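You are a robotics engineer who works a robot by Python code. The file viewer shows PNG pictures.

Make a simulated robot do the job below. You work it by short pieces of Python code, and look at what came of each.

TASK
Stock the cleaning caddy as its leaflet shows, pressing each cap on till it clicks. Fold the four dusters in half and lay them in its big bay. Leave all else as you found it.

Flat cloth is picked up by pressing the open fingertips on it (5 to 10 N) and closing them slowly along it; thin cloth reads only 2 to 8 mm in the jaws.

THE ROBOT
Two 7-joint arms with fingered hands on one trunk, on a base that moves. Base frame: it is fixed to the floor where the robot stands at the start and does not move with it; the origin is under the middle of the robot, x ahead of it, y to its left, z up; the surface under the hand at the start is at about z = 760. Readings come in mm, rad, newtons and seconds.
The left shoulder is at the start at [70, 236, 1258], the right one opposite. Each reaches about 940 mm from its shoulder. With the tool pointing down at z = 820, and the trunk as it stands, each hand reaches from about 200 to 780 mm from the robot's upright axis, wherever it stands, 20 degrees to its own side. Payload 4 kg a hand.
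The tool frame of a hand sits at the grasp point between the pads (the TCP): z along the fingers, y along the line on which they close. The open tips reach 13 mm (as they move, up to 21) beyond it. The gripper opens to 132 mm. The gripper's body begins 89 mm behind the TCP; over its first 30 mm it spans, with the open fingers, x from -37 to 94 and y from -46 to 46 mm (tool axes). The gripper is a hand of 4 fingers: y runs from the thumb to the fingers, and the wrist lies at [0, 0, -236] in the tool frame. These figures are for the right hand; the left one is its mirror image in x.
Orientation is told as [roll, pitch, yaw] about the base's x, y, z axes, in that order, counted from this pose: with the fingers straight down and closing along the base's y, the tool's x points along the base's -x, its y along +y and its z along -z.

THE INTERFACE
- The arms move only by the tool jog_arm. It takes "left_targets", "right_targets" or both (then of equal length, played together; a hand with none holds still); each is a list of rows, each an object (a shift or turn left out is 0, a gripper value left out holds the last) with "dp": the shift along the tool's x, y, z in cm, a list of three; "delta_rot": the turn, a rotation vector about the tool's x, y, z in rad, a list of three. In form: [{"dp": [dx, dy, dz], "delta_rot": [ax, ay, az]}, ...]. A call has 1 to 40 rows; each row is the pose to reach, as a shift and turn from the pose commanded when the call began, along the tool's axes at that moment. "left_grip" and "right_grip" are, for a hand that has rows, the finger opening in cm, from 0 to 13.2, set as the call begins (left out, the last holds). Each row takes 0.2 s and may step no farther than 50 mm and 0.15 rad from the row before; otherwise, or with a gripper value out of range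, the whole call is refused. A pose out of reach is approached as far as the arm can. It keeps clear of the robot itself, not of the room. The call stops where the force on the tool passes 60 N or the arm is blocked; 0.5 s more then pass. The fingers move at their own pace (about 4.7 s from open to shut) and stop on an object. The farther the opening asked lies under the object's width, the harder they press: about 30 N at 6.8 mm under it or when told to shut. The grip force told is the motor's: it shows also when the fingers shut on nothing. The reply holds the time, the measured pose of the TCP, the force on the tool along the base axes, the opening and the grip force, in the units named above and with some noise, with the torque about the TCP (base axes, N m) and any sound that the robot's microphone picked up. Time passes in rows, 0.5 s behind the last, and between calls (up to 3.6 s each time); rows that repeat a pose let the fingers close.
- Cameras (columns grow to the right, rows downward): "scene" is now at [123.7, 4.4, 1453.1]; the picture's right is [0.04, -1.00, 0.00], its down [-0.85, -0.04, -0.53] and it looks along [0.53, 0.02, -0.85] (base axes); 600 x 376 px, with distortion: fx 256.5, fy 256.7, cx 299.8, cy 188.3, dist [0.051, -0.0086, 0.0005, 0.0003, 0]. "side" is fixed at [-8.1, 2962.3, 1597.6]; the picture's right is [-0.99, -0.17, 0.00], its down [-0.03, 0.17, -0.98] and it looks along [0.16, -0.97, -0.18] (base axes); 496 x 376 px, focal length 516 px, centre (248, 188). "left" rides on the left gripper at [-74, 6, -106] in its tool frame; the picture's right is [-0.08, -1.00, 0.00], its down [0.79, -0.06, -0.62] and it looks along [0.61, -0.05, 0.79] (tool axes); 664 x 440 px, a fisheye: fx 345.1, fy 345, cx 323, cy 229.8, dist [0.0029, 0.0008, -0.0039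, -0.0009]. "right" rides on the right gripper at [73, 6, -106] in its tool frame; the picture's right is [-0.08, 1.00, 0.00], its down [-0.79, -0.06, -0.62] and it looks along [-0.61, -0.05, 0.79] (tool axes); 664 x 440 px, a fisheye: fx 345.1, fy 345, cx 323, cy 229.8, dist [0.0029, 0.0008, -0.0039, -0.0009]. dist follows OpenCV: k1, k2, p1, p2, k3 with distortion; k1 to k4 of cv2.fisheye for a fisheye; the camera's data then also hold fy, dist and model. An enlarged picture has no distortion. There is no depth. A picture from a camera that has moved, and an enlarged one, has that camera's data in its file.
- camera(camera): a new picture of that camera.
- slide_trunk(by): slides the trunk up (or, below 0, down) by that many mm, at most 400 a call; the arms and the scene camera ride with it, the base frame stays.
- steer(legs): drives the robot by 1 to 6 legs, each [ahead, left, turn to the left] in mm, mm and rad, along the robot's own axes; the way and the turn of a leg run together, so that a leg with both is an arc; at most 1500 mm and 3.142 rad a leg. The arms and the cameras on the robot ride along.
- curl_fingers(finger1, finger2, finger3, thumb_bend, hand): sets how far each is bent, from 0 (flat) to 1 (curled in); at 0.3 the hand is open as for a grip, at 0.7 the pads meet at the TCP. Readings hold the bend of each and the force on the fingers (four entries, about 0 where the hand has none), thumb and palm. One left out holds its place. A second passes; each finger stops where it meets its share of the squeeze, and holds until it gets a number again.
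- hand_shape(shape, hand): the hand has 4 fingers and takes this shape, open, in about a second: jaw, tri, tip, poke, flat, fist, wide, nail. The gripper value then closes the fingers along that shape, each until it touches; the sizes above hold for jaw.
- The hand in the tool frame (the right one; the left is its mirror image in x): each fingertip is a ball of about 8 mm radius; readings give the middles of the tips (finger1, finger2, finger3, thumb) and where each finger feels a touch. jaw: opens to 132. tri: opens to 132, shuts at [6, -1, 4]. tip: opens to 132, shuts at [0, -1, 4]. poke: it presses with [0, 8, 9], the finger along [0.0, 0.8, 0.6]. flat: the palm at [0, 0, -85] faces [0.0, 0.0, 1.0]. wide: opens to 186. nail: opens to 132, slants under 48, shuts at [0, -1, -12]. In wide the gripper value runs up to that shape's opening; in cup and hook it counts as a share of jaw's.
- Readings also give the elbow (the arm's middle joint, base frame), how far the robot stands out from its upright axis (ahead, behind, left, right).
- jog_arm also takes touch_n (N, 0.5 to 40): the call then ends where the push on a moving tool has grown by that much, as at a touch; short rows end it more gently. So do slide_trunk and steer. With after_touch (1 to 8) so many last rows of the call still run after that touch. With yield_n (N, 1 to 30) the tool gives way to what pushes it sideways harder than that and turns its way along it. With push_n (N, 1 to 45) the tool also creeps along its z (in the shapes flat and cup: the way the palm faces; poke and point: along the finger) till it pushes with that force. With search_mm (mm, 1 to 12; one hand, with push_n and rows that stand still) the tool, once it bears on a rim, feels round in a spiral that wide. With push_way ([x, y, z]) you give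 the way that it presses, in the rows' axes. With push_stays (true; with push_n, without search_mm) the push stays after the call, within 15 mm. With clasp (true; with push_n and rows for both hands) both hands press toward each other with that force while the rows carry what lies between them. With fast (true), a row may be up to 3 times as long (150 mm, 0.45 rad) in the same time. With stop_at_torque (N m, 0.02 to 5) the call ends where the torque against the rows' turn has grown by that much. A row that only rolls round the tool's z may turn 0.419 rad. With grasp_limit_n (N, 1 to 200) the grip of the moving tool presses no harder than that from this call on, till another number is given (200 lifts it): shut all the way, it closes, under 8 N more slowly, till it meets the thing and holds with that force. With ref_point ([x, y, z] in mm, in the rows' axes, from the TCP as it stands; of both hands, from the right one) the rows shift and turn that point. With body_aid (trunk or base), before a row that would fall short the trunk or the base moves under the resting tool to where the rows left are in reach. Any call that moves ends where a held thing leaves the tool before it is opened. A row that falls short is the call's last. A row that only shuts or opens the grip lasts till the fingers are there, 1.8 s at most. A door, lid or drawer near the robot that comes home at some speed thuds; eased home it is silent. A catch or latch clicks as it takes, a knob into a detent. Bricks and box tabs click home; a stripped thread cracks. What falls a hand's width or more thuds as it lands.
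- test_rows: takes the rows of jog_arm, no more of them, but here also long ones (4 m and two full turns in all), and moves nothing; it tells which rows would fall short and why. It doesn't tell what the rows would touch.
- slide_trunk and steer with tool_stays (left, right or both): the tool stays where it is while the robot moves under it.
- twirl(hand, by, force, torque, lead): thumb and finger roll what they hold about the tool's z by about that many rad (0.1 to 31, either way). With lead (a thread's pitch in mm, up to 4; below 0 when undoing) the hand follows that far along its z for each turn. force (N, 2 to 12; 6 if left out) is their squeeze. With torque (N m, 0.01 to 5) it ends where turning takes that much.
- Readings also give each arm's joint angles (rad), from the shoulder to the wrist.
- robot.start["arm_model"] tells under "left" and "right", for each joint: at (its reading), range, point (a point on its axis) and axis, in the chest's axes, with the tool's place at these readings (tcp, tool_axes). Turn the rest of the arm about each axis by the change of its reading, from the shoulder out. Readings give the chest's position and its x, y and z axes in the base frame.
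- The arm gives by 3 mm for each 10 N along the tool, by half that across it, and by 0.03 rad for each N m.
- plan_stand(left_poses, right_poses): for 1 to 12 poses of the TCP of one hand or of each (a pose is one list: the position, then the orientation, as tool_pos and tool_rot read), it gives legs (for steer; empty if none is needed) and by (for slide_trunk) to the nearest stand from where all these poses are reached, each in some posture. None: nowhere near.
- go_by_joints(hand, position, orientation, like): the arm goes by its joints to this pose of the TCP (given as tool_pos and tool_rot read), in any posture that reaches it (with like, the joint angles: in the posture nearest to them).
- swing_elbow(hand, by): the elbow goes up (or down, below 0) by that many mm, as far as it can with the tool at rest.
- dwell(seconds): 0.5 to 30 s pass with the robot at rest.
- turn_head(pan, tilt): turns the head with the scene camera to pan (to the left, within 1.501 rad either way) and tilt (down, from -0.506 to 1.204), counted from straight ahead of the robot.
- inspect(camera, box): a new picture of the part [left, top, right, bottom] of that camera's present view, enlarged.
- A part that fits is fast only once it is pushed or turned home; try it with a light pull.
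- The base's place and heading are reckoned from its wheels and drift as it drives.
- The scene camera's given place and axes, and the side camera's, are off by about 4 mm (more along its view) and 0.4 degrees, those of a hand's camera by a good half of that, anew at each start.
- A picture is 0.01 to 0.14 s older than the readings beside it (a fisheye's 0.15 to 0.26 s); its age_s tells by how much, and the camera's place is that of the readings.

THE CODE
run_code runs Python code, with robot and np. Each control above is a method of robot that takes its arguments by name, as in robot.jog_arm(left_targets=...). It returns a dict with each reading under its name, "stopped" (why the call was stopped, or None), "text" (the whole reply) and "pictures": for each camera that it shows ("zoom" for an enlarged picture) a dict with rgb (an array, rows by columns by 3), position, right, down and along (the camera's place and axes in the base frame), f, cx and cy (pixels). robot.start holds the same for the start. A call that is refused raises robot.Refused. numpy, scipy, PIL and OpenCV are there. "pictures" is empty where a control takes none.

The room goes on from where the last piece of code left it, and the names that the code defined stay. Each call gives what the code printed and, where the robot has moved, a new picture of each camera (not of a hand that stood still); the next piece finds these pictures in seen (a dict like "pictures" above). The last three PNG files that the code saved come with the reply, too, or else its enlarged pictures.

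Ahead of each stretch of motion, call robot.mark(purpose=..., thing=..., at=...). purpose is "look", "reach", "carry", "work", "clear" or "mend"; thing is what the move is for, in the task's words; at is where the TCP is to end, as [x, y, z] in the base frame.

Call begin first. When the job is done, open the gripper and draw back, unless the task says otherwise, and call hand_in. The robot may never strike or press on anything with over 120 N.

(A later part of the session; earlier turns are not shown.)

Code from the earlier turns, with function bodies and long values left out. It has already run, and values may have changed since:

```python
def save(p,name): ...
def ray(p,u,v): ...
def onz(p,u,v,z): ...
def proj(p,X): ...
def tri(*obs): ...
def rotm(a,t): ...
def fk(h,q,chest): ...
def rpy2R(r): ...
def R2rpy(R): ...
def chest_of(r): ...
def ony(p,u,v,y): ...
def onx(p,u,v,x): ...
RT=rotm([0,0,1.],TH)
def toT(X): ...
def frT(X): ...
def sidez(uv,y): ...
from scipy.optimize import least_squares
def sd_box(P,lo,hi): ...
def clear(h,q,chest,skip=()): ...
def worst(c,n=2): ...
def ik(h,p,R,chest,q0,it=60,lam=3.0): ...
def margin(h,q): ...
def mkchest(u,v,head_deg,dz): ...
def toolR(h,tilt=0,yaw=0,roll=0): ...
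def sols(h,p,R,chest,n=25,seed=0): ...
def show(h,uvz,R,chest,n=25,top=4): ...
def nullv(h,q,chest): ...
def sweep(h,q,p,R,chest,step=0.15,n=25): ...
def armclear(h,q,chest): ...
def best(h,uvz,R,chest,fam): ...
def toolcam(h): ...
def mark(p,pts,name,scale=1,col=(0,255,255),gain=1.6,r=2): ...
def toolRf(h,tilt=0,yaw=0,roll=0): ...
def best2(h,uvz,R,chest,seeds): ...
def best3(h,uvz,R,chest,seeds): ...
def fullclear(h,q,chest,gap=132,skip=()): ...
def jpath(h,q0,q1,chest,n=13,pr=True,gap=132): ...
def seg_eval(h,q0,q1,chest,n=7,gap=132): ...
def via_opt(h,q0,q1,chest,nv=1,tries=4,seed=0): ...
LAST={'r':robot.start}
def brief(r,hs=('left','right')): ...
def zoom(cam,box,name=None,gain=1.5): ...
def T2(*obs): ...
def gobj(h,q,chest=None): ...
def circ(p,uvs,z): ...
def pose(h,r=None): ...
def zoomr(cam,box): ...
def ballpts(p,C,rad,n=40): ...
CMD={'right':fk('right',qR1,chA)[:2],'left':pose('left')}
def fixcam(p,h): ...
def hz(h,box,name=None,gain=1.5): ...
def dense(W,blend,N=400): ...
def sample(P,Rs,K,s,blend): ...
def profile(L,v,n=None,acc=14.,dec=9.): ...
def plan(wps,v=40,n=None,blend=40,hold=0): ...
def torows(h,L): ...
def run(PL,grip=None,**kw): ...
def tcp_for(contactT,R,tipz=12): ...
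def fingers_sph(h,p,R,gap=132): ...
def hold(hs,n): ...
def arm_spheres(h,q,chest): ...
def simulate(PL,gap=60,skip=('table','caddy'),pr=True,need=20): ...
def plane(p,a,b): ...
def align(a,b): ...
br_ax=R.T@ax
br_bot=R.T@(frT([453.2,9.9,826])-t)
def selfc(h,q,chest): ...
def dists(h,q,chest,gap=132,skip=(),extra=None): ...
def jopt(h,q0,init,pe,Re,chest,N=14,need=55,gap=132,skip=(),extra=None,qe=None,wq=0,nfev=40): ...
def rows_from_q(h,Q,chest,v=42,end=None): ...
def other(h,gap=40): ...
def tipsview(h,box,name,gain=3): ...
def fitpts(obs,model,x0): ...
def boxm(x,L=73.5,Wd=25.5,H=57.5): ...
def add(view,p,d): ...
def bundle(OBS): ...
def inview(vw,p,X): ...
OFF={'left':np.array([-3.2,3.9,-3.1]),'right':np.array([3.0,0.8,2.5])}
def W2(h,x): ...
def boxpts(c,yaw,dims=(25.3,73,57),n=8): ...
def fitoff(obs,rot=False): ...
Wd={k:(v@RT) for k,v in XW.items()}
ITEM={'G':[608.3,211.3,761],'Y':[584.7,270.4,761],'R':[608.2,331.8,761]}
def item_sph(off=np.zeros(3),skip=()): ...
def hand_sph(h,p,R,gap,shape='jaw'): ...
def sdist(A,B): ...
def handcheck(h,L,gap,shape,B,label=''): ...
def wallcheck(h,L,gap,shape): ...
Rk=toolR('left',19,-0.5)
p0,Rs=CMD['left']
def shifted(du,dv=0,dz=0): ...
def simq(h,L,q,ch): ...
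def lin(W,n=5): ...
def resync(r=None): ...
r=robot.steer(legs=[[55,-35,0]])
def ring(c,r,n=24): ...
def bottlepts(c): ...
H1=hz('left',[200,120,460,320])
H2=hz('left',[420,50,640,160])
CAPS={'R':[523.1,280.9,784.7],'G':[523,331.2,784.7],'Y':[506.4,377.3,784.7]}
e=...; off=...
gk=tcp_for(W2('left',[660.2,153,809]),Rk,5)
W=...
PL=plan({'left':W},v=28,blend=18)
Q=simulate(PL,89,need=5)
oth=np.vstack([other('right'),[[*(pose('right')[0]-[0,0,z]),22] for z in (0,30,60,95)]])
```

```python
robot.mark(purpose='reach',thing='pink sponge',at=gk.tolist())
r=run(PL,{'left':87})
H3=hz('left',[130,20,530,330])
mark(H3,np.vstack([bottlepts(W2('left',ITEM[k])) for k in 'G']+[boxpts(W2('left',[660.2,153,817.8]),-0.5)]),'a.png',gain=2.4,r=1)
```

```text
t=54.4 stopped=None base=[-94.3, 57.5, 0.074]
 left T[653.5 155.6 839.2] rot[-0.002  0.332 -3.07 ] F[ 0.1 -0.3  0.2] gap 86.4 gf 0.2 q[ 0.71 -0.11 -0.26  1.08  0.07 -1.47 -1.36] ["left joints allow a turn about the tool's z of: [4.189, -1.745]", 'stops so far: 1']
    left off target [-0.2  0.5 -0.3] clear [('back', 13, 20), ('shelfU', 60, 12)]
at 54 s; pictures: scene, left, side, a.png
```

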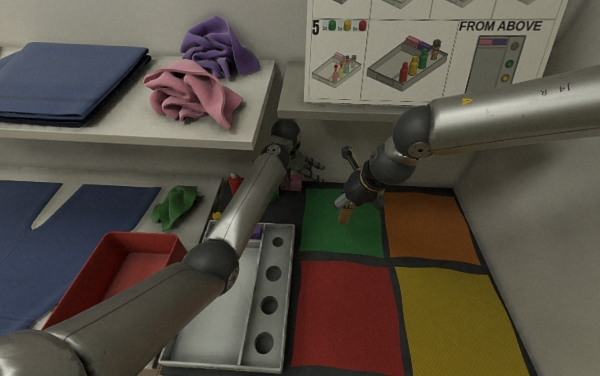

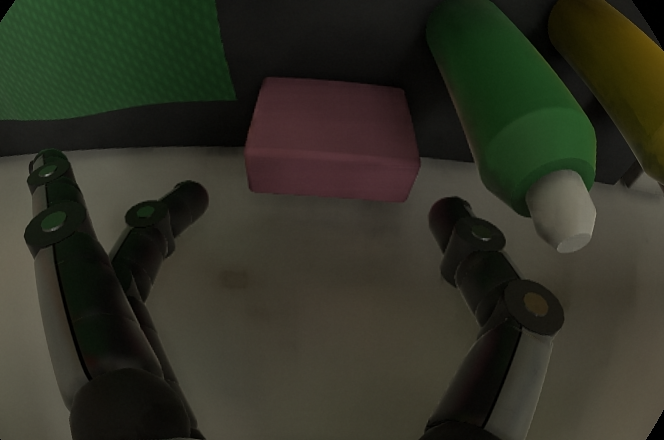

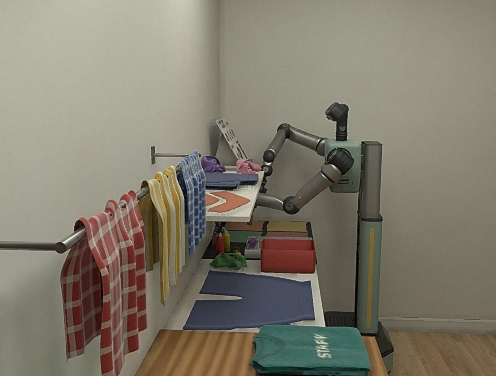

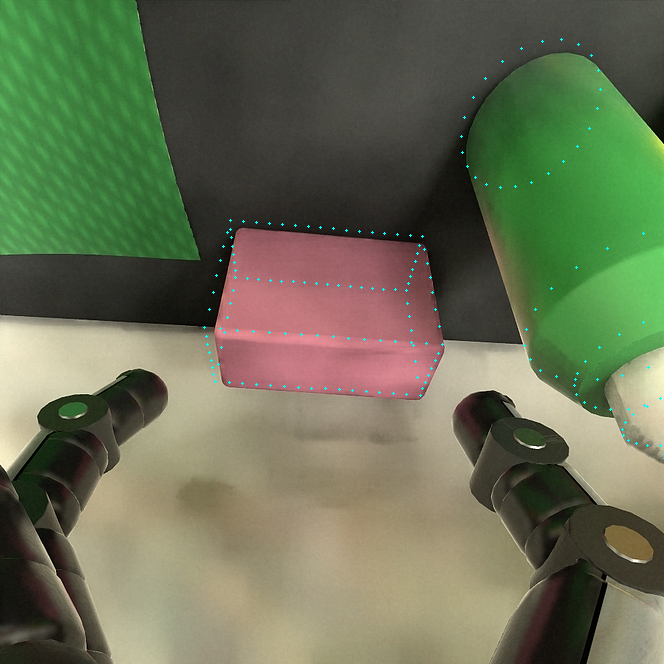

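```python
obs=[(H3,'NRb',(236,227)),(H3,'NLb',(426,241)),(H3,'NRt',(214,333)),(H3,'NLt',(446,347)),(H3,'FRt',(223,387)),(H3,'FLt',(422,401))]
print(fitpts(obs,lambda x:boxm(x,72.3,25.3,57),[655,158,816,0]))
obs+= [(H1,'NRb',(69,224)),(H1,'NRt',(43,361)),(H1,'FRt',(57,391))]
print(fitpts(obs,lambda x:boxm(x,72.3,25.3,57),[655,158,816,0]), W2('left',[660.2,153,817.8]))
print('wall',toT(onz(H3,100,319,760)),toT(onz(H3,500,342,760)))
```

```text
(array([657.3, 160.3, 816.9,  -0.1]), np.float64(0.87))
(array([656.4, 159.6, 817.8,  -0.4]), np.float64(1.83)) [655.3 158.1 816.6]
wall [696.4  55.4 760. ] [694. 247. 760.]
at 54 s; pictures: none, as the robot has not moved
```

```python
gk=tcp_for([656.8,159.3,808],Rk,5)
PL=plan({'left':[(gk+frT([0,0,16]),Rk),(gk,Rk)]},v=12,blend=8); simulate(PL,87,need=5)
r=run(PL,touch_n=5)
if r['stopped'] is None:
    r=run(hold(['left'],4),{'left':62},grasp_limit_n=10); print(r['left_fingertips'],r['left_finger forces'],r.get('left_touch'))
Rk0=toolR('left',19,0)
slotk=tcp_for(W2('left',[442.3,339.2,809+58]),Rk0,5)
W=[(gk+frT([0,-4,14]),Rk),(gk+frT([-4,-42,22]),Rk),(frT([570,118,845]),Rk),(frT([515,170,872]),Rk),(frT([470,300,880]),Rk0),(slotk,Rk0)]
PL=plan({'left':W},v=30,blend=22); Q=simulate(PL,72,need=5)
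handcheck('left',PL['left'],72,'tip',item_sph(OFF['left']),'bottles'); handcheck('left',PL['left'],72,'tip',oth,'right hand')
print([int(armclear('left',q,chest_of(LAST['r']))) for q in Q['left']], [toT(p).round().tolist() for p,_ in PL['left']])
```

```text
sim left 4 rows clear (9, 'back', 20, 2) margin (0.29, 2, 3) err 0.1 q [ 0.71 -0.12 -0.25  0.99  0.06 -1.39 -1.36]
t=55.9 stopped=None base=[-94.3, 57.5, 0.074]
 left T[655.7 158.9 812.9] rot[-0.004  0.332 -3.069] F[ 0.3 -0.3  0.1] gap 86.4 gf 0.1 q[ 0.71 -0.11 -0.26  1.01  0.06 -1.4  -1.35] ["left joints allow a turn about the tool's z of: [4.189, -1.396]", 'stops so far: 1']
    left off target [ 0.5 -0.4  0.2] clear [('back', 11, 20), ('shelfU', 86, 12)]
t=57.7 stopped=None base=[-94.3, 57.5, 0.074]
 left T[655.6 158.8 812.8] rot[-0.002  0.332 -3.069] F[ 0.1 -0.2  0.1] gap 68.6 gf 9.5 q[ 0.71 -0.11 -0.26  1.01  0.06 -1.4  -1.35] ["left joints allow a turn about the tool's z of: [4.189, -1.396]", 'stops so far: 1']
    left off target [ 0.5 -0.5  0.1] clear [('back', 11, 20), ('shelfU', 86, 12)]
[[-22.9, 85.6, 1.3], [0.6, 41.2, 4.7], [23.2, 85.4, 1.0], [0.6, -45.0, 3.6]] [0.0, 9.2, 0.0, 0.0, 9.1, 0.0] [None, [-0.6, 36.5, 4.7], None, [0.0, -38.2, 4.0]]
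 sim left 17 rows clear (9, 'back', 20, 0) margin (0.16, 6, 15) err 0.1 q [ 0.1   0.01  0.1   2.08  0.11 -1.85 -1.76]
   bottles [12, 19, 26, 18, 21, 31, 36, 50, 59, 56, 62, 76, 86, 94, 98, 102, 104] (12.9, 20, 4)
   right hand [118, 103, 79, 64, 56, 51, 51, 61, 80, 105, 132, 155, 179, 201, 217, 227, 231] (51.2, 15, 30)
[67, 68, 69, 65, 62, 56, 48, 35, 28, 26, 24, 22, 21, 23, 27, 31, 33] [[655.0, 157.0, 821.0], [654.0, 141.0, 830.0], [645.0, 120.0, 835.0], [619.0, 118.0, 839.0], [591.0, 118.0, 842.0], [566.0, 124.0, 848.0], [546.0, 141.0, 857.0], [526.0, 160.0, 866.0], [511.0, 182.0, 872.0], [502.0, 208.0, 874.0], [492.0, 235.0, 876.0], [483.0, 262.0, 878.0], [474.0, 289.0, 879.0], [460.0, 313.0, 877.0], [447.0, 330.0, 874.0], [439.0, 340.0, 871.0], [436.0, 344.0, 870.0]]
at 58 s; pictures: scene, left, side
```

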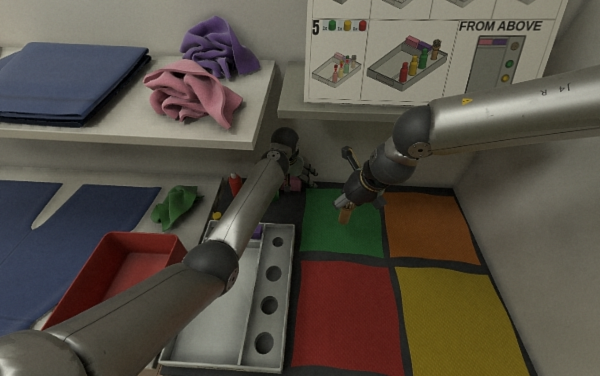

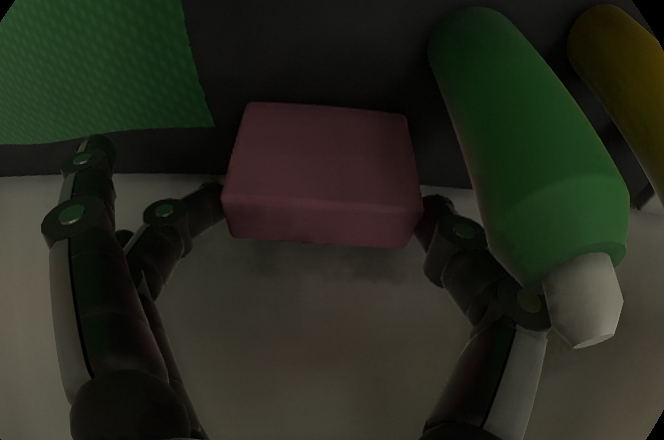

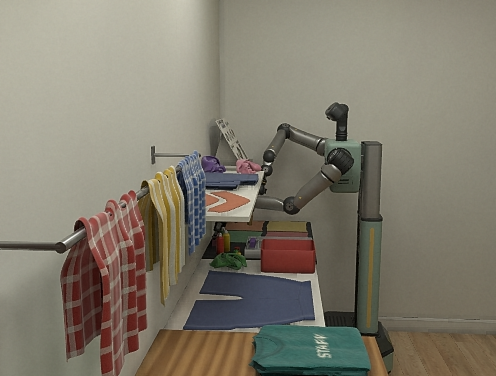

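```python
W=[(gk+frT([0,-4,14]),Rk),(gk+frT([-4,-42,22]),Rk),(frT([570,118,845]),Rk),(frT([510,175,868]),Rk),(frT([492,335,871]),Rk0),(slotk,Rk0)]
PL=plan({'left':W},v=30,blend=22); Q=simulate(PL,72,need=5)
print([(int(armclear('left',q,chest_of(LAST['r']))),worst(clear('left',q,chest_of(LAST['r'])))[0][0]) for q in Q['left']])
robot.mark(purpose='carry',thing='pink sponge',at=slotk.tolist())
r=run(PL); print(r['left_fingertips'],r['left_finger forces'])
G4=hz('left',[205,15,455,265],'a.png',2.2)
```

```text
sim left 18 rows clear (9, 'back', 20, 0) margin (0.16, 6, 16) err 0.0 q [ 0.1  -0.    0.11  2.08  0.08 -1.85 -1.75]
[(67, 'back'), (68, 'back'), (69, 'back'), (65, 'back'), (62, 'shelfL'), (57, 'shelfL'), (51, 'shelfL'), (39, 'shelfU'), (33, 'shelfU'), (31, 'shelfU'), (31, 'shelfU'), (30, 'shelfU'), (30, 'shelfU'), (29, 'shelfU'), (29, 'shelfU'), (30, 'shelfU'), (32, 'shelfU'), (33, 'shelfU')]
t=62.5 stopped=None base=[-94.3, 57.5, 0.074]
 left T[435.7 343.6 870.9] rot[ 0.003  0.334 -3.063] F[ 0.1 -0.1 -0.4] gap 68.6 gf 10.0 q[ 0.1   0.03  0.07  2.09  0.17 -1.85 -1.79] ["left joints allow a turn about the tool's z of: [1.396, -5.236]", 'stops so far: 1']
    left off target [-0.1 -0.7  0.4] clear [('shelfU', 32, 12), ('bin', 36, 28)]
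[[-22.8, 81.3, 1.3], [0.6, 41.2, 4.7], [23.2, 81.3, 2.1], [0.6, -45.0, 3.6]] [0.1, 9.2, 0.0, 0.0, 9.2, 0.0]
at 63 s; pictures: scene, left, side, a.png
```

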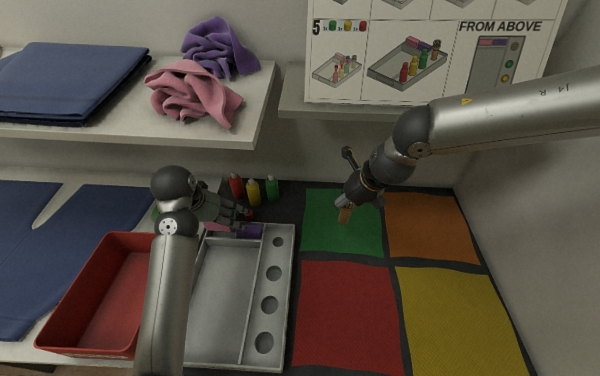

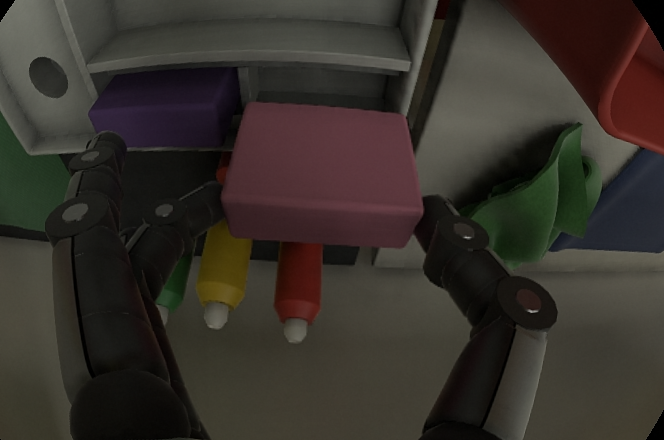

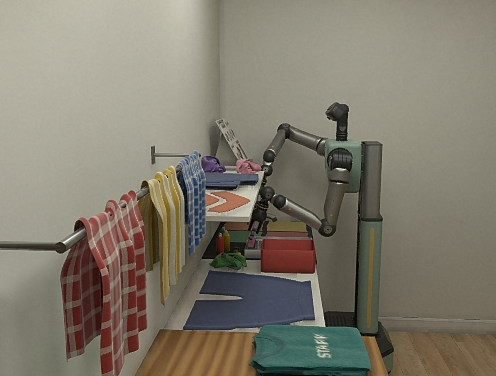

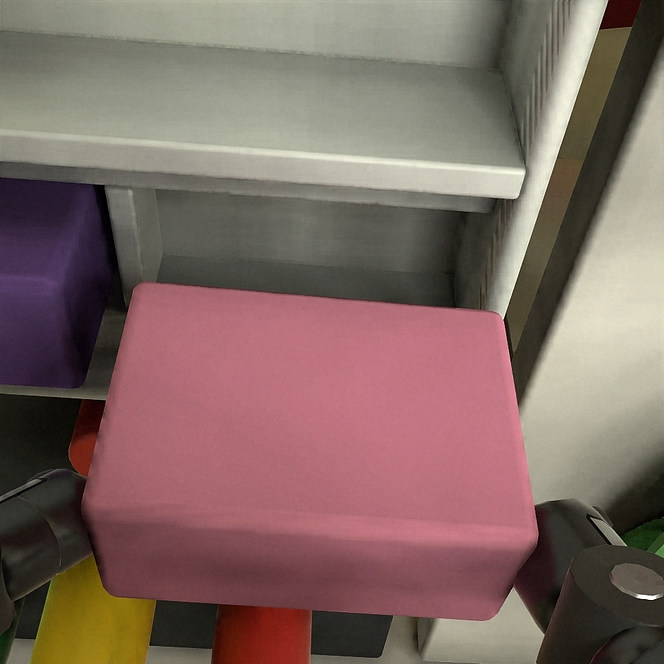

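```python
sN=np.array([425.6,0,792.3])
off,e=fitoff([(G4,Wd['dLn'],(525,168)),(G4,Wd['dLf'],(518,199)),(G4,[425.8,296.1,792.3],(106,185)),(G4,[425.8,301.6,792.3],(130,188)),(G4,[425.8,379.8,792.3],(494,213))]); print(off,e)
zs=792.3-2
print('slot',[toT(onz(G4,*uv,zs)) for uv in [(106,185),(130,188),(494,213),(138,280)]],toT(onz(G4,525,168,804)),toT(onz(G4,518,199,804)))
obs=[(G4,'NRb',(136,281)),(G4,'NLb',(503,313)),(G4,'NRt',(82,505)),(G4,'NLt',(538,534)),(G4,'FRt',(106,597)),(G4,'FLt',(499,622))]
print('sponge',fitpts(obs,lambda x:boxm(x,72.3,25.3,57),[439,345,870,0]))
print('purple top corner',toT(onz(G4,65,280,819)),toT(onz(G4,84,388,819)))
t,R=pose('left'); print([toT(t+R@np.array(x)) for x in LAST['r']['left_fingertips']])
```

```text
[-3.   1.5 -3.8] 0.9
slot [array([422. , 298.2, 790.3]), array([422.2, 303.2, 790.3]), array([420.9, 380.9, 790.3]), array([444.7, 302.1, 790.3])] [403.7 380.6 804. ] [409.7 381.1 804. ]
sponge (array([437.6, 344.8, 874. ,  -0.1]), np.float64(1.13))
purple top corner [424.8 294.9 819. ] [452.7 293.5 819. ]
[array([414.3, 262.3, 862.4]), array([437.7, 302.4, 866.8]), array([458. , 262.2, 876.8]), array([437.5, 388.6, 867.6])]
at 63 s; pictures: none, as the robot has not moved
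```

```python
p0,Rs=CMD['left']
a=p0+frT([1,-2.4,-12]); b=p0+frT([1,-2.4,-39])
PL=plan({'left':[(a,Rs),(b,Rs)]},v=8,blend=6); simulate(PL,72,need=10)
r=run(PL,touch_n=3); print(r['left_fingertips'],r['left_finger forces'])
if r['stopped'] is None:
    robot.mark(purpose='clear',thing='pink sponge',at=(p0+frT([-15,0,0])).tolist())
    PL=plan({'left':[(b+frT([0,0,22]),Rs),(p0+frT([-10,-5,0]),toolR('left',27,0))]},v=20,blend=10)
    PL['left']=[CMD['left']]*4+PL['left']; simulate(PL,84,need=10)
    r=run(PL,{'left':84})
    G5=hz('left',[60,20,460,260],'a.png',2.2)
```

```text
sim left 6 rows clear (18, 'gcloth', 28, 5) margin (0.18, 6, 0) err 0.1 q [ 0.05  0.01  0.08  2.01  0.17 -1.74 -1.8 ]
t=64.5 stopped=None base=[-94.3, 57.5, 0.074]
 left T[436.6 341.4 832.1] rot[ 0.003  0.334 -3.065] F[0.2 0.  0.1] gap 68.6 gf 10.0 q[ 0.05  0.    0.08  2.02  0.16 -1.74 -1.8 ] ["left joints allow a turn about the tool's z of: [1.571, -5.411]", 'stops so far: 1']
    left off target [-0.2 -0.5  0.6] clear [('gcloth', 22, 28), ('bin', 24, 27)]
[[-22.8, 81.3, 1.3], [0.6, 41.2, 4.7], [23.2, 81.3, 2.1], [0.6, -45.0, 3.6]] [0.1, 9.9, 0.1, 0.1, 9.3, 0.0]
 sim left 9 rows clear (16, 'gcloth', 28, 0) margin (0.22, 6, 5) err 0.1 q [-0.02 -0.03  0.09  2.18  0.17 -1.69 -1.82]
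t=68.2 stopped=None base=[-94.3, 57.5, 0.074]
 left T[425.5 338.3 871.5] rot[-0.002  0.471 -3.063] F[ 0.2 -0.4  0. ] gap 88.8 gf 0.2 q[-0.03 -0.02  0.09  2.19  0.16 -1.69 -1.81] ["left joints allow a turn about the tool's z of: [1.396, -5.236]", 'stops so far: 1']
    left off target [-0.3 -1.   1. ] clear [('bin', 24, 28), ('gcloth', 39, 29)]
at 68 s; pictures: scene, left, side, a.png
```

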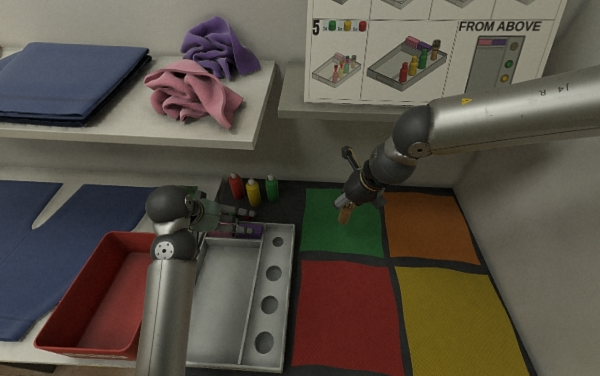

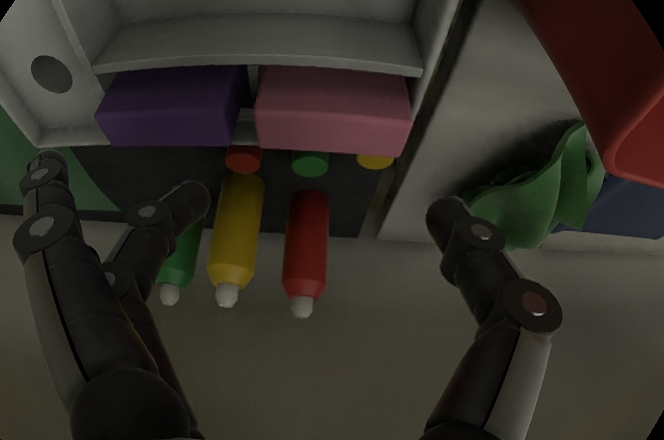

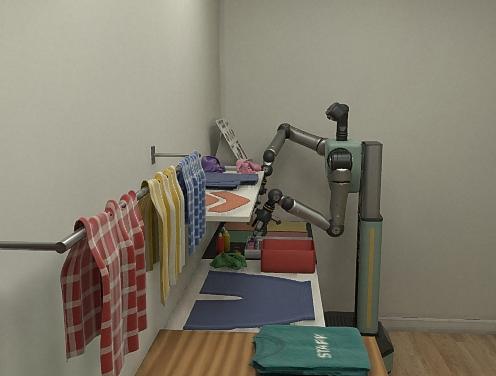

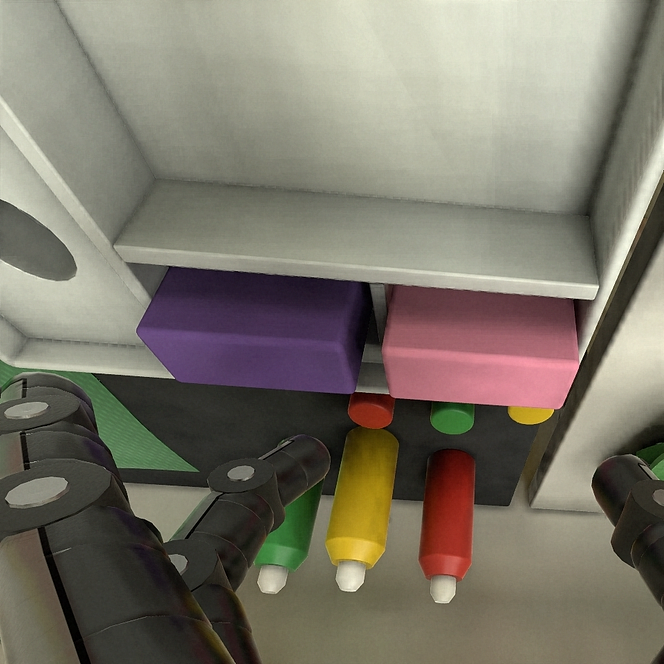

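```python
r=LAST['r']; print(r['right_fingertips'],r['right_finger forces'],r['right_finger_gap'])
D4=zoom('scene',[320,175,390,235],'a.png',1.8)
D5=zoom('side',[240,195,280,240],'b.png',1.8)
D6=hz('right',[240,110,430,300],'c.png',2.2)
```

```text
[[22.7, 1.9, 0.8], [-0.2, 23.6, 5.0], [-23.3, 19.2, 4.4], [0.1, -23.3, 2.9]] [1.4, 11.1, 8.5, 0.0, 19.8, 0.1] 24.8
at 68 s; pictures: a.png, b.png, c.png
```

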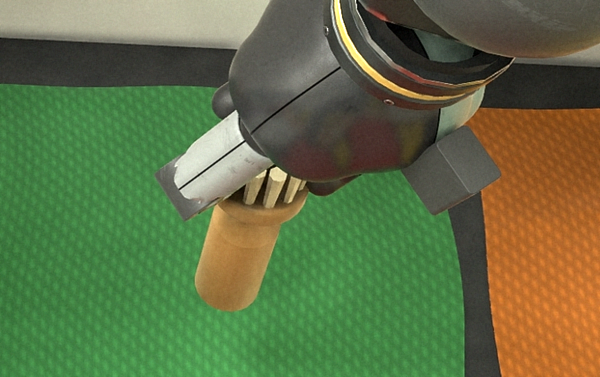

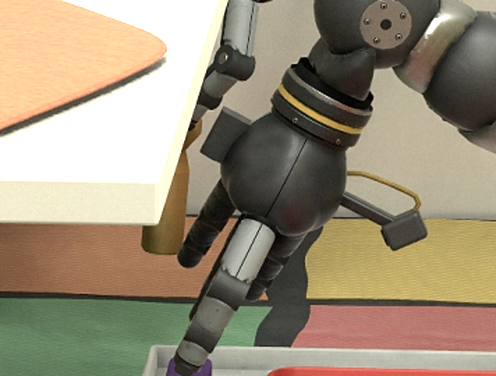

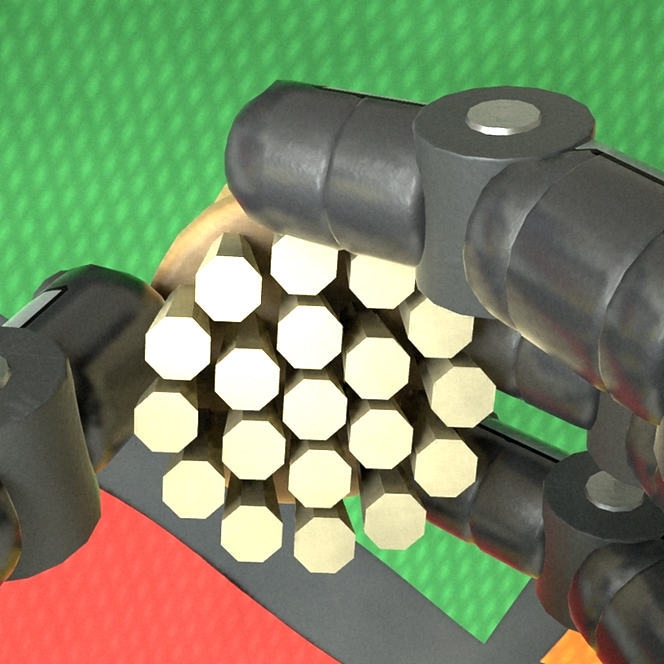

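```python
t,R=pose('right')
Rh=rotm([0,0,1.],np.radians(8))@CMD['right'][1]
ph=frT([422,171,812])-Rh@br_bot
W=[(ph+frT([8,-55,18]),Rh),(ph+frT([0,0,8]),Rh),(ph,Rh)]
PL=plan({'right':W},v=30,blend=20); Q=simulate(PL,40,need=20)
pl,Rl=CMD['left']; Rl2=toolR('left',32,0); pl2=frT([450,345,885])
PL=plan({'right':W,'left':[(pl2,Rl2)]},v=30,blend=20); Q=simulate(PL,60,need=15)
print([sdist(hand_sph('right',*a,40),hand_sph('left',*b,90))[0] for a,b in zip(PL['right'],PL['left'])])
robot.mark(purpose='carry',thing='brush',at=ph.tolist())
r=robot.hand_shape(shape='jaw',hand='left'); brief(r,('left',))
r=run(PL,{'left':58}); print(r['right_fingertips'],r['right_finger forces'])
```

```text
sim right 10 rows clear (30, 'shelfU', 12, 8) margin (0.37, 3, 0) err 0.2 q [ 1.88 -0.   -2.06  1.78 -0.86 -0.19 -2.18]
 sim right 10 rows clear (30, 'shelfU', 12, 8) margin (0.37, 3, 0) err 0.2 q [ 1.88 -0.   -2.06  1.78 -0.86 -0.19 -2.18]
 sim left 10 rows clear (28, 'bin', 28, 0) margin (0.32, 6, 0) err 0.1 q [ 0.01 -0.07  0.13  2.16  0.16 -1.61 -1.88]
[241.5, 222.8, 197.7, 173.4, 149.7, 125.7, 100.9, 80.9, 70.6, 69.5]
t=69.1 stopped=None base=[-94.3, 57.6, 0.074]
 left T[425.4 338.6 871. ] rot[-0.002  0.47  -3.063] F[ 0.4 -0.4  0.1] gap 132.0 gf 0.1 q[-0.03 -0.02  0.09  2.19  0.16 -1.69 -1.81] ['stops so far: 1']
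t=71.6 stopped=None base=[-94.3, 57.5, 0.074]
 right T[421.8 175.8 922.7] rot[ 0.092  0.422 -2.239] F[-0.5 -0.3 -1.4] gap 24.8 gf 24.0 q[ 1.87  0.   -2.06  1.8  -0.87 -0.21 -2.18]
 left T[449.5 344.9 884.9] rot[ 0.003  0.555 -3.061] F[-0.1 -0.3  0.2] gap 58.6 gf 0.2 q[ 0.01 -0.07  0.13  2.18  0.16 -1.62 -1.87] ["left joints allow a turn about the tool's z of: [1.047, -5.411]", "right joints allow a turn about the tool's z of: [5.411, -1.047]", 'stops so far: 1']
    right off target [-0.3  1.4 -0.3] clear [('shelfU', 34, 12), ('shelfL', 107, 12)]
    left off target [-0.5 -0.1 -0.1] clear [('bin', 50, 28), ('gcloth', 52, 29)]
[[22.7, 1.9, 0.8], [-0.2, 23.6, 5.0], [-23.3, 19.2, 4.4], [0.1, -23.3, 2.9]] [1.5, 11.1, 8.4, 0.0, 19.8, 0.1]
at 72 s; pictures: scene, right, left, side
```

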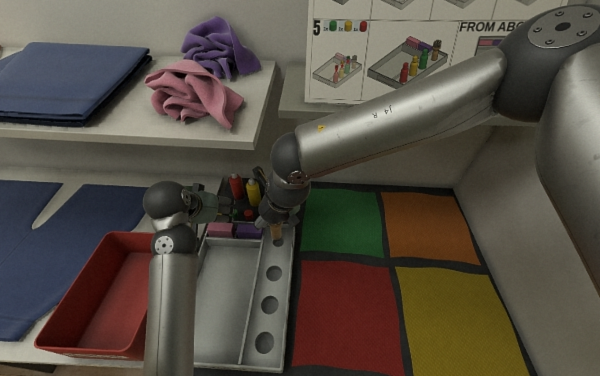

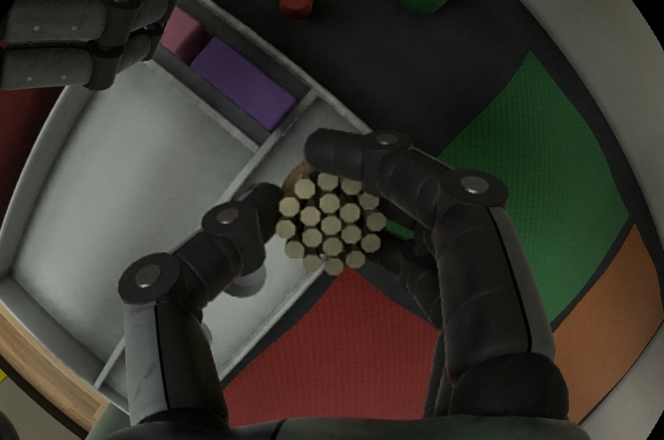

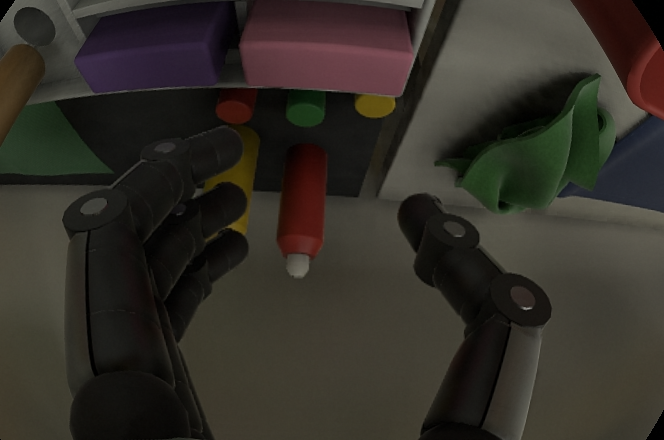

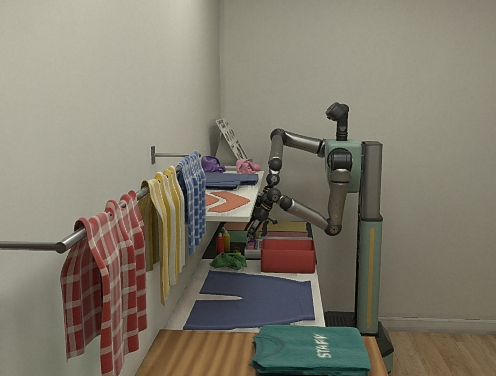

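```python
I1=zoom('scene',[245,210,310,255],'a.png',2.0)
I2=hz('left',[0,0,90,130],'b.png',2.4)
I3=zoom('side',[245,215,280,250],'c.png',2.0)
```

```text
at 72 s; pictures: a.png, b.png, c.png
```

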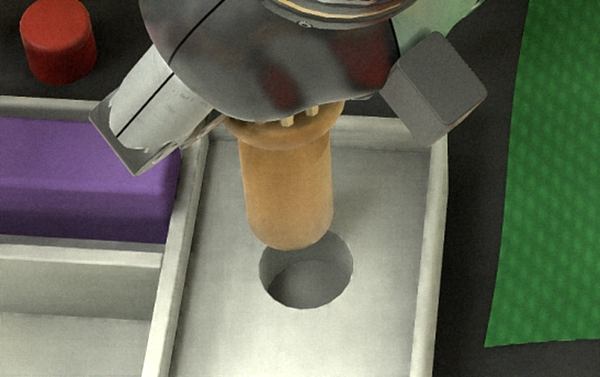

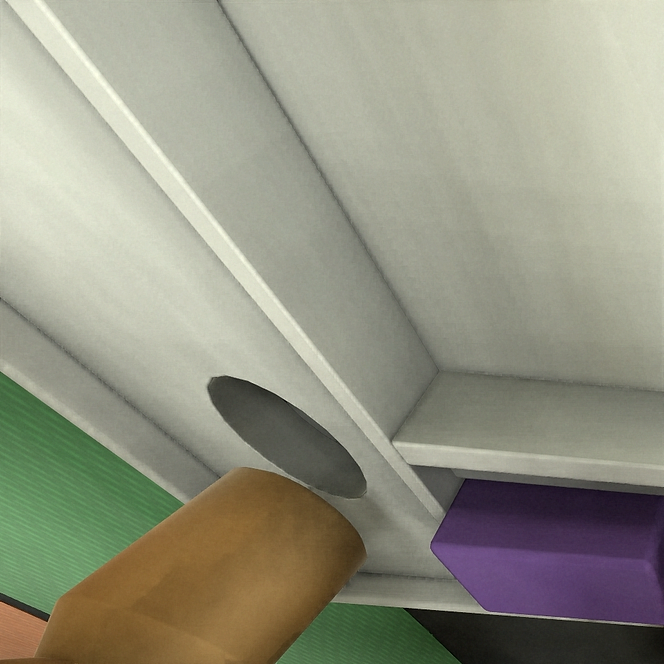

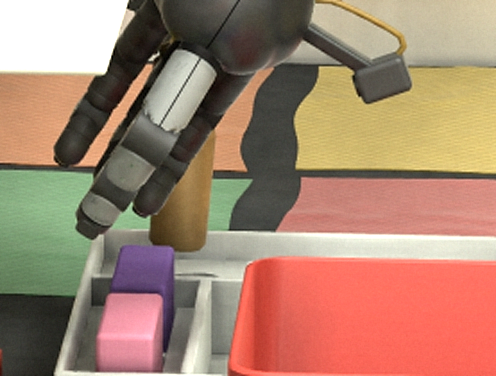

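```python
def anchor(p,uvs,Wc,r=None):
    "shift camera so that the seen circle (or point) lies at world point Wc (T frame)"
    if len(uvs)>=3:
        P=np.array([(onz(p,u,v,Wc[2])@RT)[:2] for u,v in uvs]); A=np.c_[2*P,np.ones(len(P))]; s=np.linalg.lstsq(A,(P**2).sum(1),rcond=None)[0]; c=s[:2]; rr=np.sqrt(s[2]+c@c)
        d=np.r_[np.array(Wc[:2])-c,0]; print('   anchor shift',d.round(1),'r %.2f'%rr)
        q=dict(p); q['position']=np.array(p['position'])+frT(d); return q
    o,d=ray(p,*uvs[0]); w=frT(Wc)-o; q=dict(p); q['position']=o+(w-d*(w@d)); return q
def fitcyl(arcs,sides,r,x0):
    def res(x):
        c=frT(x[:3]); a=frT([x[3]/100,x[4]/100,1]); a/=np.linalg.norm(a); out=[]
        for p,uvs in arcs:
            for uv in uvs:
                o,d=ray(p,*uv); P=o+d*((c-o)@a)/(d@a); rad=P-c; n=rad/np.linalg.norm(rad); tg=np.cross(a,n); m=np.cross(tg,d); m/=np.linalg.norm(m)
                out.append((np.linalg.norm(rad)-r)*abs(m@n))
        for p,uvs in sides:
            for uv in uvs:
                o,d=ray(p,*uv); n=np.cross(d,a); n/=np.linalg.norm(n); out.append(abs((c-o)@n)-r)
        return np.array(out)
    o=least_squares(res,x0); return o.x.round(2),np.abs(o.fun).max().round(2)
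H0=np.array([421.2,169.6,791])
a1=anchor(I1,[(259,270),(353,265),(306,309),(273,298),(340,297),(342,241)],H0)
a2=anchor(I2,[(207,386),(222,376),(290,400),(350,452),(367,490),(352,498),(285,470),(230,428)],H0)
a3=anchor(I3,[(187,274)],H0)
print(fitcyl([(a1,[(265,244),(290,250),(318,242)]),(a2,[(245,467),(275,473),(310,489),(350,520)]),(a3,[(178,250)])],[(a1,[(240,150),(247,215),(331,145),(333,212)]),(a2,[(225,476),(62,594),(362,558),(280,657)]),(a3,[(207,240),(215,140),(150,235)])],15,[422,172,810,0,0]))
```

```text
anchor shift [4.6 4.7 0. ] r 16.33
   anchor shift [ 5.6 -5.4  0. ] r 16.30
(array([428.48, 174.61, 813.56,  -8.01,  -3.12]), np.float64(4.18))
at 72 s; pictures: none, as the robot has not moved
```

```python
arcs=[(a1,[(265,244),(290,250),(318,242)]),(a2,[(245,467),(275,473),(310,489),(350,520)]),(a3,[(178,250)])]
sides=[(a1,[(240,150),(247,215),(331,145),(333,212)]),(a2,[(225,476),(62,594),(362,558),(280,657)]),(a3,[(207,240),(215,140),(150,235)])]
for x0 in ([430,172,805,0,0],[428,172,815,-3,-3],[432,175,810,-5,0]):
    print(fitcyl(arcs,sides,15,x0),fitcyl(arcs[:2],sides[:2],15,x0))
x,e=fitcyl(arcs,sides,15,[430,172,805,0,0])
def cylpts(x,r,hs):
    a=np.array([x[3]/100,x[4]/100,1]); a/=np.linalg.norm(a); Rr=align(np.array([0,0,1.]),a)
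    return np.array([frT(np.array(x[:3])+Rr@np.array([r*np.cos(t),r*np.sin(t),h])) for h in hs for t in np.linspace(0,6.283,30)])
for p,n in ((a1,'a.png'),(a2,'b.png'),(a3,'c.png')): mark(p,np.vstack([cylpts(x,15,(0,35,70)),ring(H0,16.4)]),n,gain=2,r=1)
```

```text
(array([428.48, 174.61, 813.56,  -8.01,  -3.12]), np.float64(4.18)) (array([429.7 , 174.74, 814.26,  -8.12,  -4.44]), np.float64(1.59))
(array([428.48, 174.61, 813.56,  -8.01,  -3.12]), np.float64(4.18)) (array([429.7 , 174.74, 814.26,  -8.12,  -4.44]), np.float64(1.59))
(array([428.48, 174.61, 813.56,  -8.01,  -3.12]), np.float64(4.18)) (array([429.7 , 174.74, 814.26,  -8.12,  -4.44]), np.float64(1.59))
at 72 s; pictures: a.png, b.png, c.png
```

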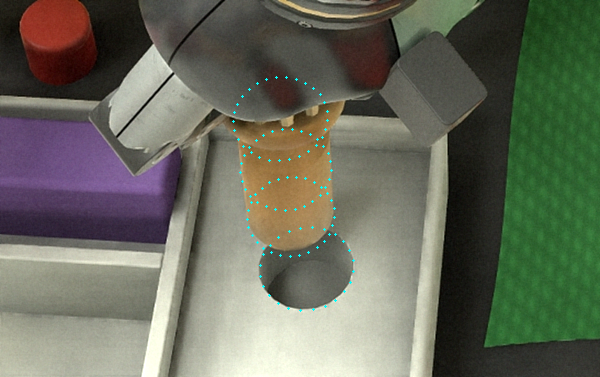

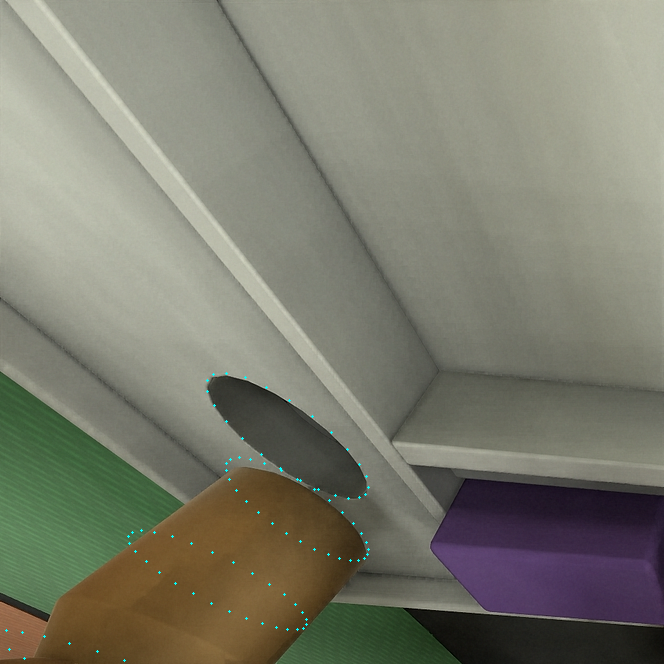

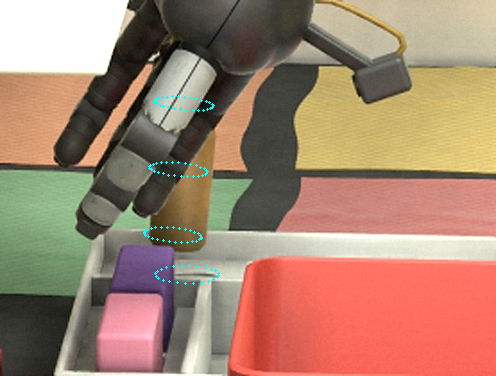

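```python
def fitsides(sides,r,z,x0,fitr=False):
    def res(x):
        c=frT([x[0],x[1],z]); a=frT([x[2]/100,x[3]/100,1]); a/=np.linalg.norm(a); out=[]
        for p,uvs in sides:
            for uv in uvs:
                o,d=ray(p,*uv); n=np.cross(d,a); n/=np.linalg.norm(n); out.append(abs((c-o)@n)-(x[4] if fitr else r))
        return np.array(out)
    o=least_squares(res,list(x0)+([r] if fitr else [])); return o.x.round(2),o.fun.round(1)
print(fitsides(sides,15,811,[427,173,-4,-3],True)); print(fitsides(sides[:2],15,811,[427,173,-4,-3],True)); print(fitsides([sides[0],sides[2]],15,811,[427,173,-4,-3],True))
t,R=pose('right'); print('by hand model',toT(t+R@br_bot),(R@br_ax)@RT)
D7=hz('right',[240,110,430,300]); print('top',toT(onz(D7,315,409,933)),toT(D7['position']))
I4=hz('right',[150,40,400,310],'a.png',2.0)
```

```text
(array([426.89, 175.29,  -5.16,  -4.95,  14.85]), array([-0.5, -0.9,  0.4,  0.6, -2.7, -1.2,  0.9,  1. ,  1.5,  2.6, -1.5]))
(array([429.23, 174.91,  -7.04,  -4.52,  14.58]), array([ 0.3,  0.3,  0.3,  0.1, -0.6,  0.1, -0.6,  0.1]))
(array([425.43, 174.24,  -7.41,  -4.79,  14.72]), array([-0. , -0.1, -0. , -0.1,  0.1,  0. ,  0.1]))
by hand model [422.1 172.8 811.7] [-0.003 -0.006  1.   ]
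top [420.3 172.1 933. ] [ 434.4  196.5 1049.2]
at 72 s; pictures: a.png
```

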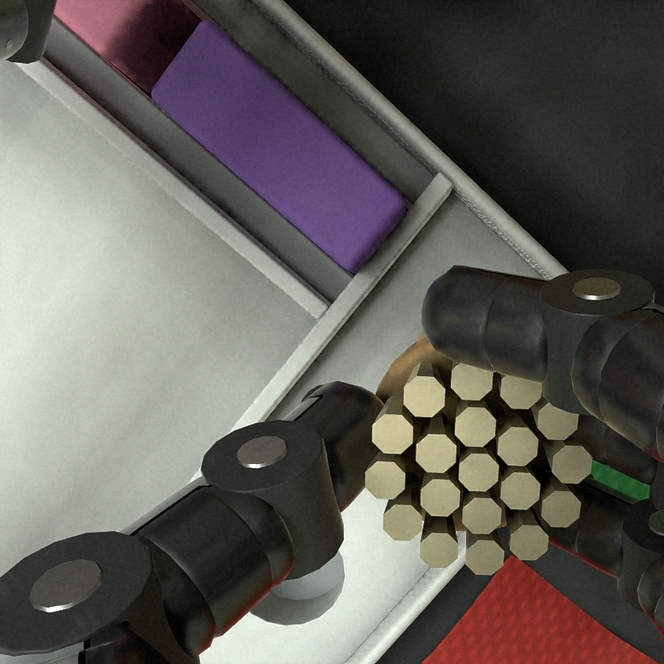

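```python
def correct(h,bot_told,lean,shift):
    p0,R0_=CMD[h]; a=frT([lean[0]/100,lean[1]/100,1]); a/=np.linalg.norm(a); D=align(a,np.array([0,0,1.])); b=frT(bot_told)
    return b+D@(p0-b)+frT(shift),D@R0_
pn,Rn=correct('right',[429.5,176.7,812],(-7,-4.6),[-6.3,-5.1,-14])
PL=plan({'right':[(pn,Rn)]},v=10); simulate(PL,40,need=18)
r=run(PL); print(r['right_fingertips'],r['right_finger forces'])
I1=zoom('scene',[245,210,310,255],'a.png',2.0)
I2=hz('left',[0,0,90,130],'b.png',2.4)
I3=zoom('side',[245,215,280,250],'c.png',2.0)
```

```text
sim right 4 rows clear (19, 'shelfU', 12, 3) margin (0.37, 2, 3) err 0.2 q [ 1.85 -0.03 -2.07  1.7  -0.89 -0.09 -2.22]
t=72.7 stopped=None base=[-94.3, 57.5, 0.074]
 right T[423.5 175.6 909.5] rot[ 0.072  0.338 -2.244] F[-0.3 -0.2 -0.9] gap 24.8 gf 24.6 q[ 1.85 -0.03 -2.06  1.71 -0.89 -0.1  -2.22] ["right joints allow a turn about the tool's z of: [5.411, -1.047]", 'stops so far: 1']
    right off target [-0.   1.2  0.2] clear [('shelfU', 20, 12), ('shelfL', 92, 12)]
[[22.7, 1.9, 0.8], [-0.2, 23.6, 5.0], [-23.3, 19.2, 4.4], [0.1, -23.3, 2.9]] [1.4, 11.1, 8.4, 0.1, 19.9, 0.0]
at 73 s; pictures: scene, right, side, a.png, b.png, c.png
```

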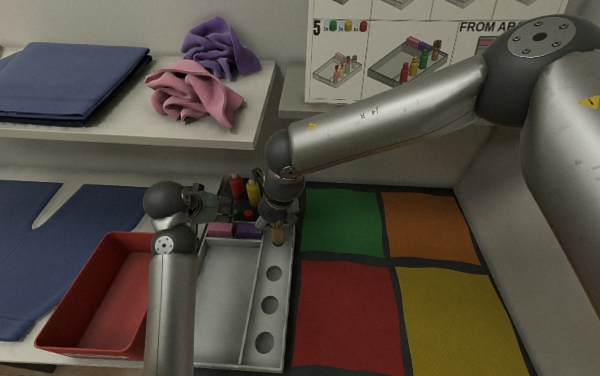

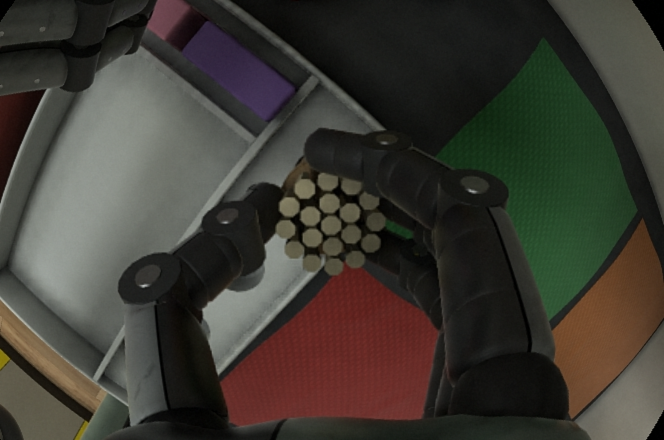

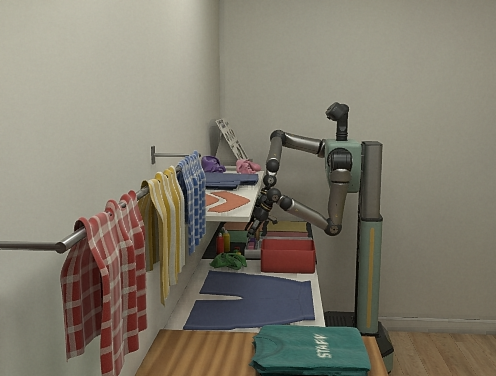

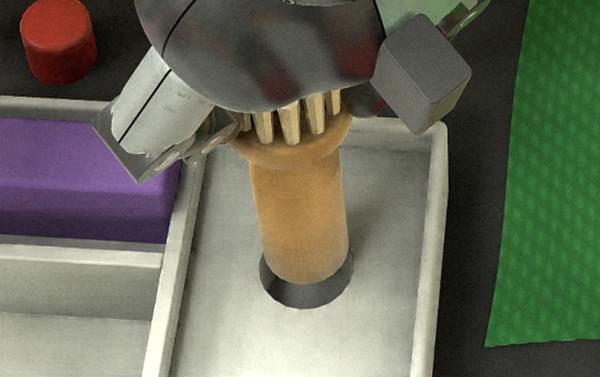

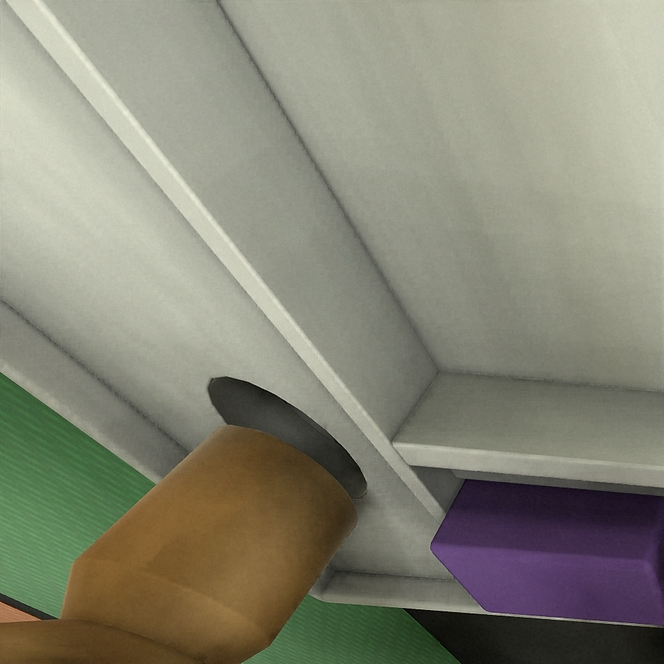

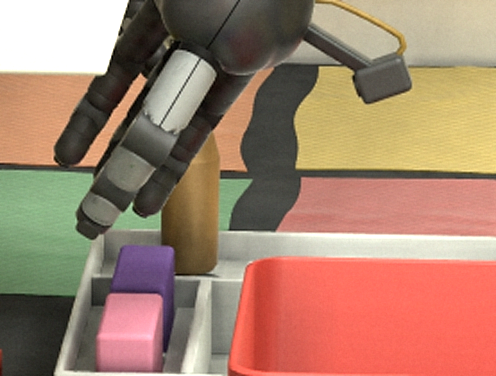

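```python
a1=anchor(I1,[(259,270),(353,265),(306,309),(273,298),(340,297)],H0)
a2=anchor(I2,[(207,386),(222,376),(290,400),(350,452),(367,490)],H0)
sides=[(a1,[(253,195),(263,252),(344,190),(348,250)]),(a2,[(218,432),(78,559),(355,525),(273,642)])]
x,f=fitsides(sides,15,797,[421,170,0,0],True); print(x,f)
print(fitcyl([(a1,[(283,280),(305,285),(330,278)]),(a2,[(235,425),(275,438),(320,468),(350,497)])],sides,14.6,[421,170,797,0,0]))
```

```text
anchor shift [4.2 4.7 0. ] r 16.52
   anchor shift [ 5.7 -5.9  0. ] r 16.18
[425.54 170.19  -1.94  -0.45  14.71] [ 0.5  0.1  0.5  0.  -0.5 -0.1 -0.5 -0.1]
(array([424.33, 169.84, 802.18,   0.16,  -0.35]), np.float64(1.71))
at 73 s; pictures: none, as the robot has not moved
```

```python
p0,Rn=CMD['right']
a=p0+frT([-3.4,-0.4,-3]); b=p0+frT([-3.4,-0.4,-38])
PL=plan({'right':[(a,Rn),(b,Rn)]},v=5,blend=2); simulate(PL,40,need=15)
r=run(PL,touch_n=4); print(r['right_fingertips'],r['right_finger forces'])
I2=hz('left',[0,0,90,130],'b.png',2.4)
```

```text
sim right 9 rows clear (22, 'shelfU', 12, 0) margin (0.35, 2, 8) err 0.0 q [ 1.78 -0.05 -2.11  1.67 -0.85 -0.15 -2.24]
t=75.1 stopped=stopped in row 9 (right hand): the force on the tool changed by as much as was asked; the commanded pose now lies on the row's line, as far along as the tool got base=[-94.3, 57.5, 0.074]
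 right T[421.2 174.7 876.9] rot[ 0.072  0.338 -2.246] F[-0.3 -0.4  0.1] gap 24.8 gf 24.1 q[ 1.79 -0.04 -2.1   1.69 -0.86 -0.15 -2.23] ["right joints allow a turn about the tool's z of: [5.585, -1.047]", 'stops so far: 1', "stopped in row 9 (right hand): the force on the tool changed by as much as was asked; the commanded pose now lies on the row's line, as far along as the tool got"]
    right off target [1.  0.7 5.6] clear [('shelfU', 28, 11), ('shelfL', 98, 11)]
[[22.7, 1.9, 0.8], [-0.2, 23.6, 5.0], [-23.3, 19.2, 4.4], [0.1, -23.3, 2.9]] [1.4, 11.0, 8.7, 0.0, 19.6, 0.0]
at 75 s; pictures: scene, right, side, b.png
```

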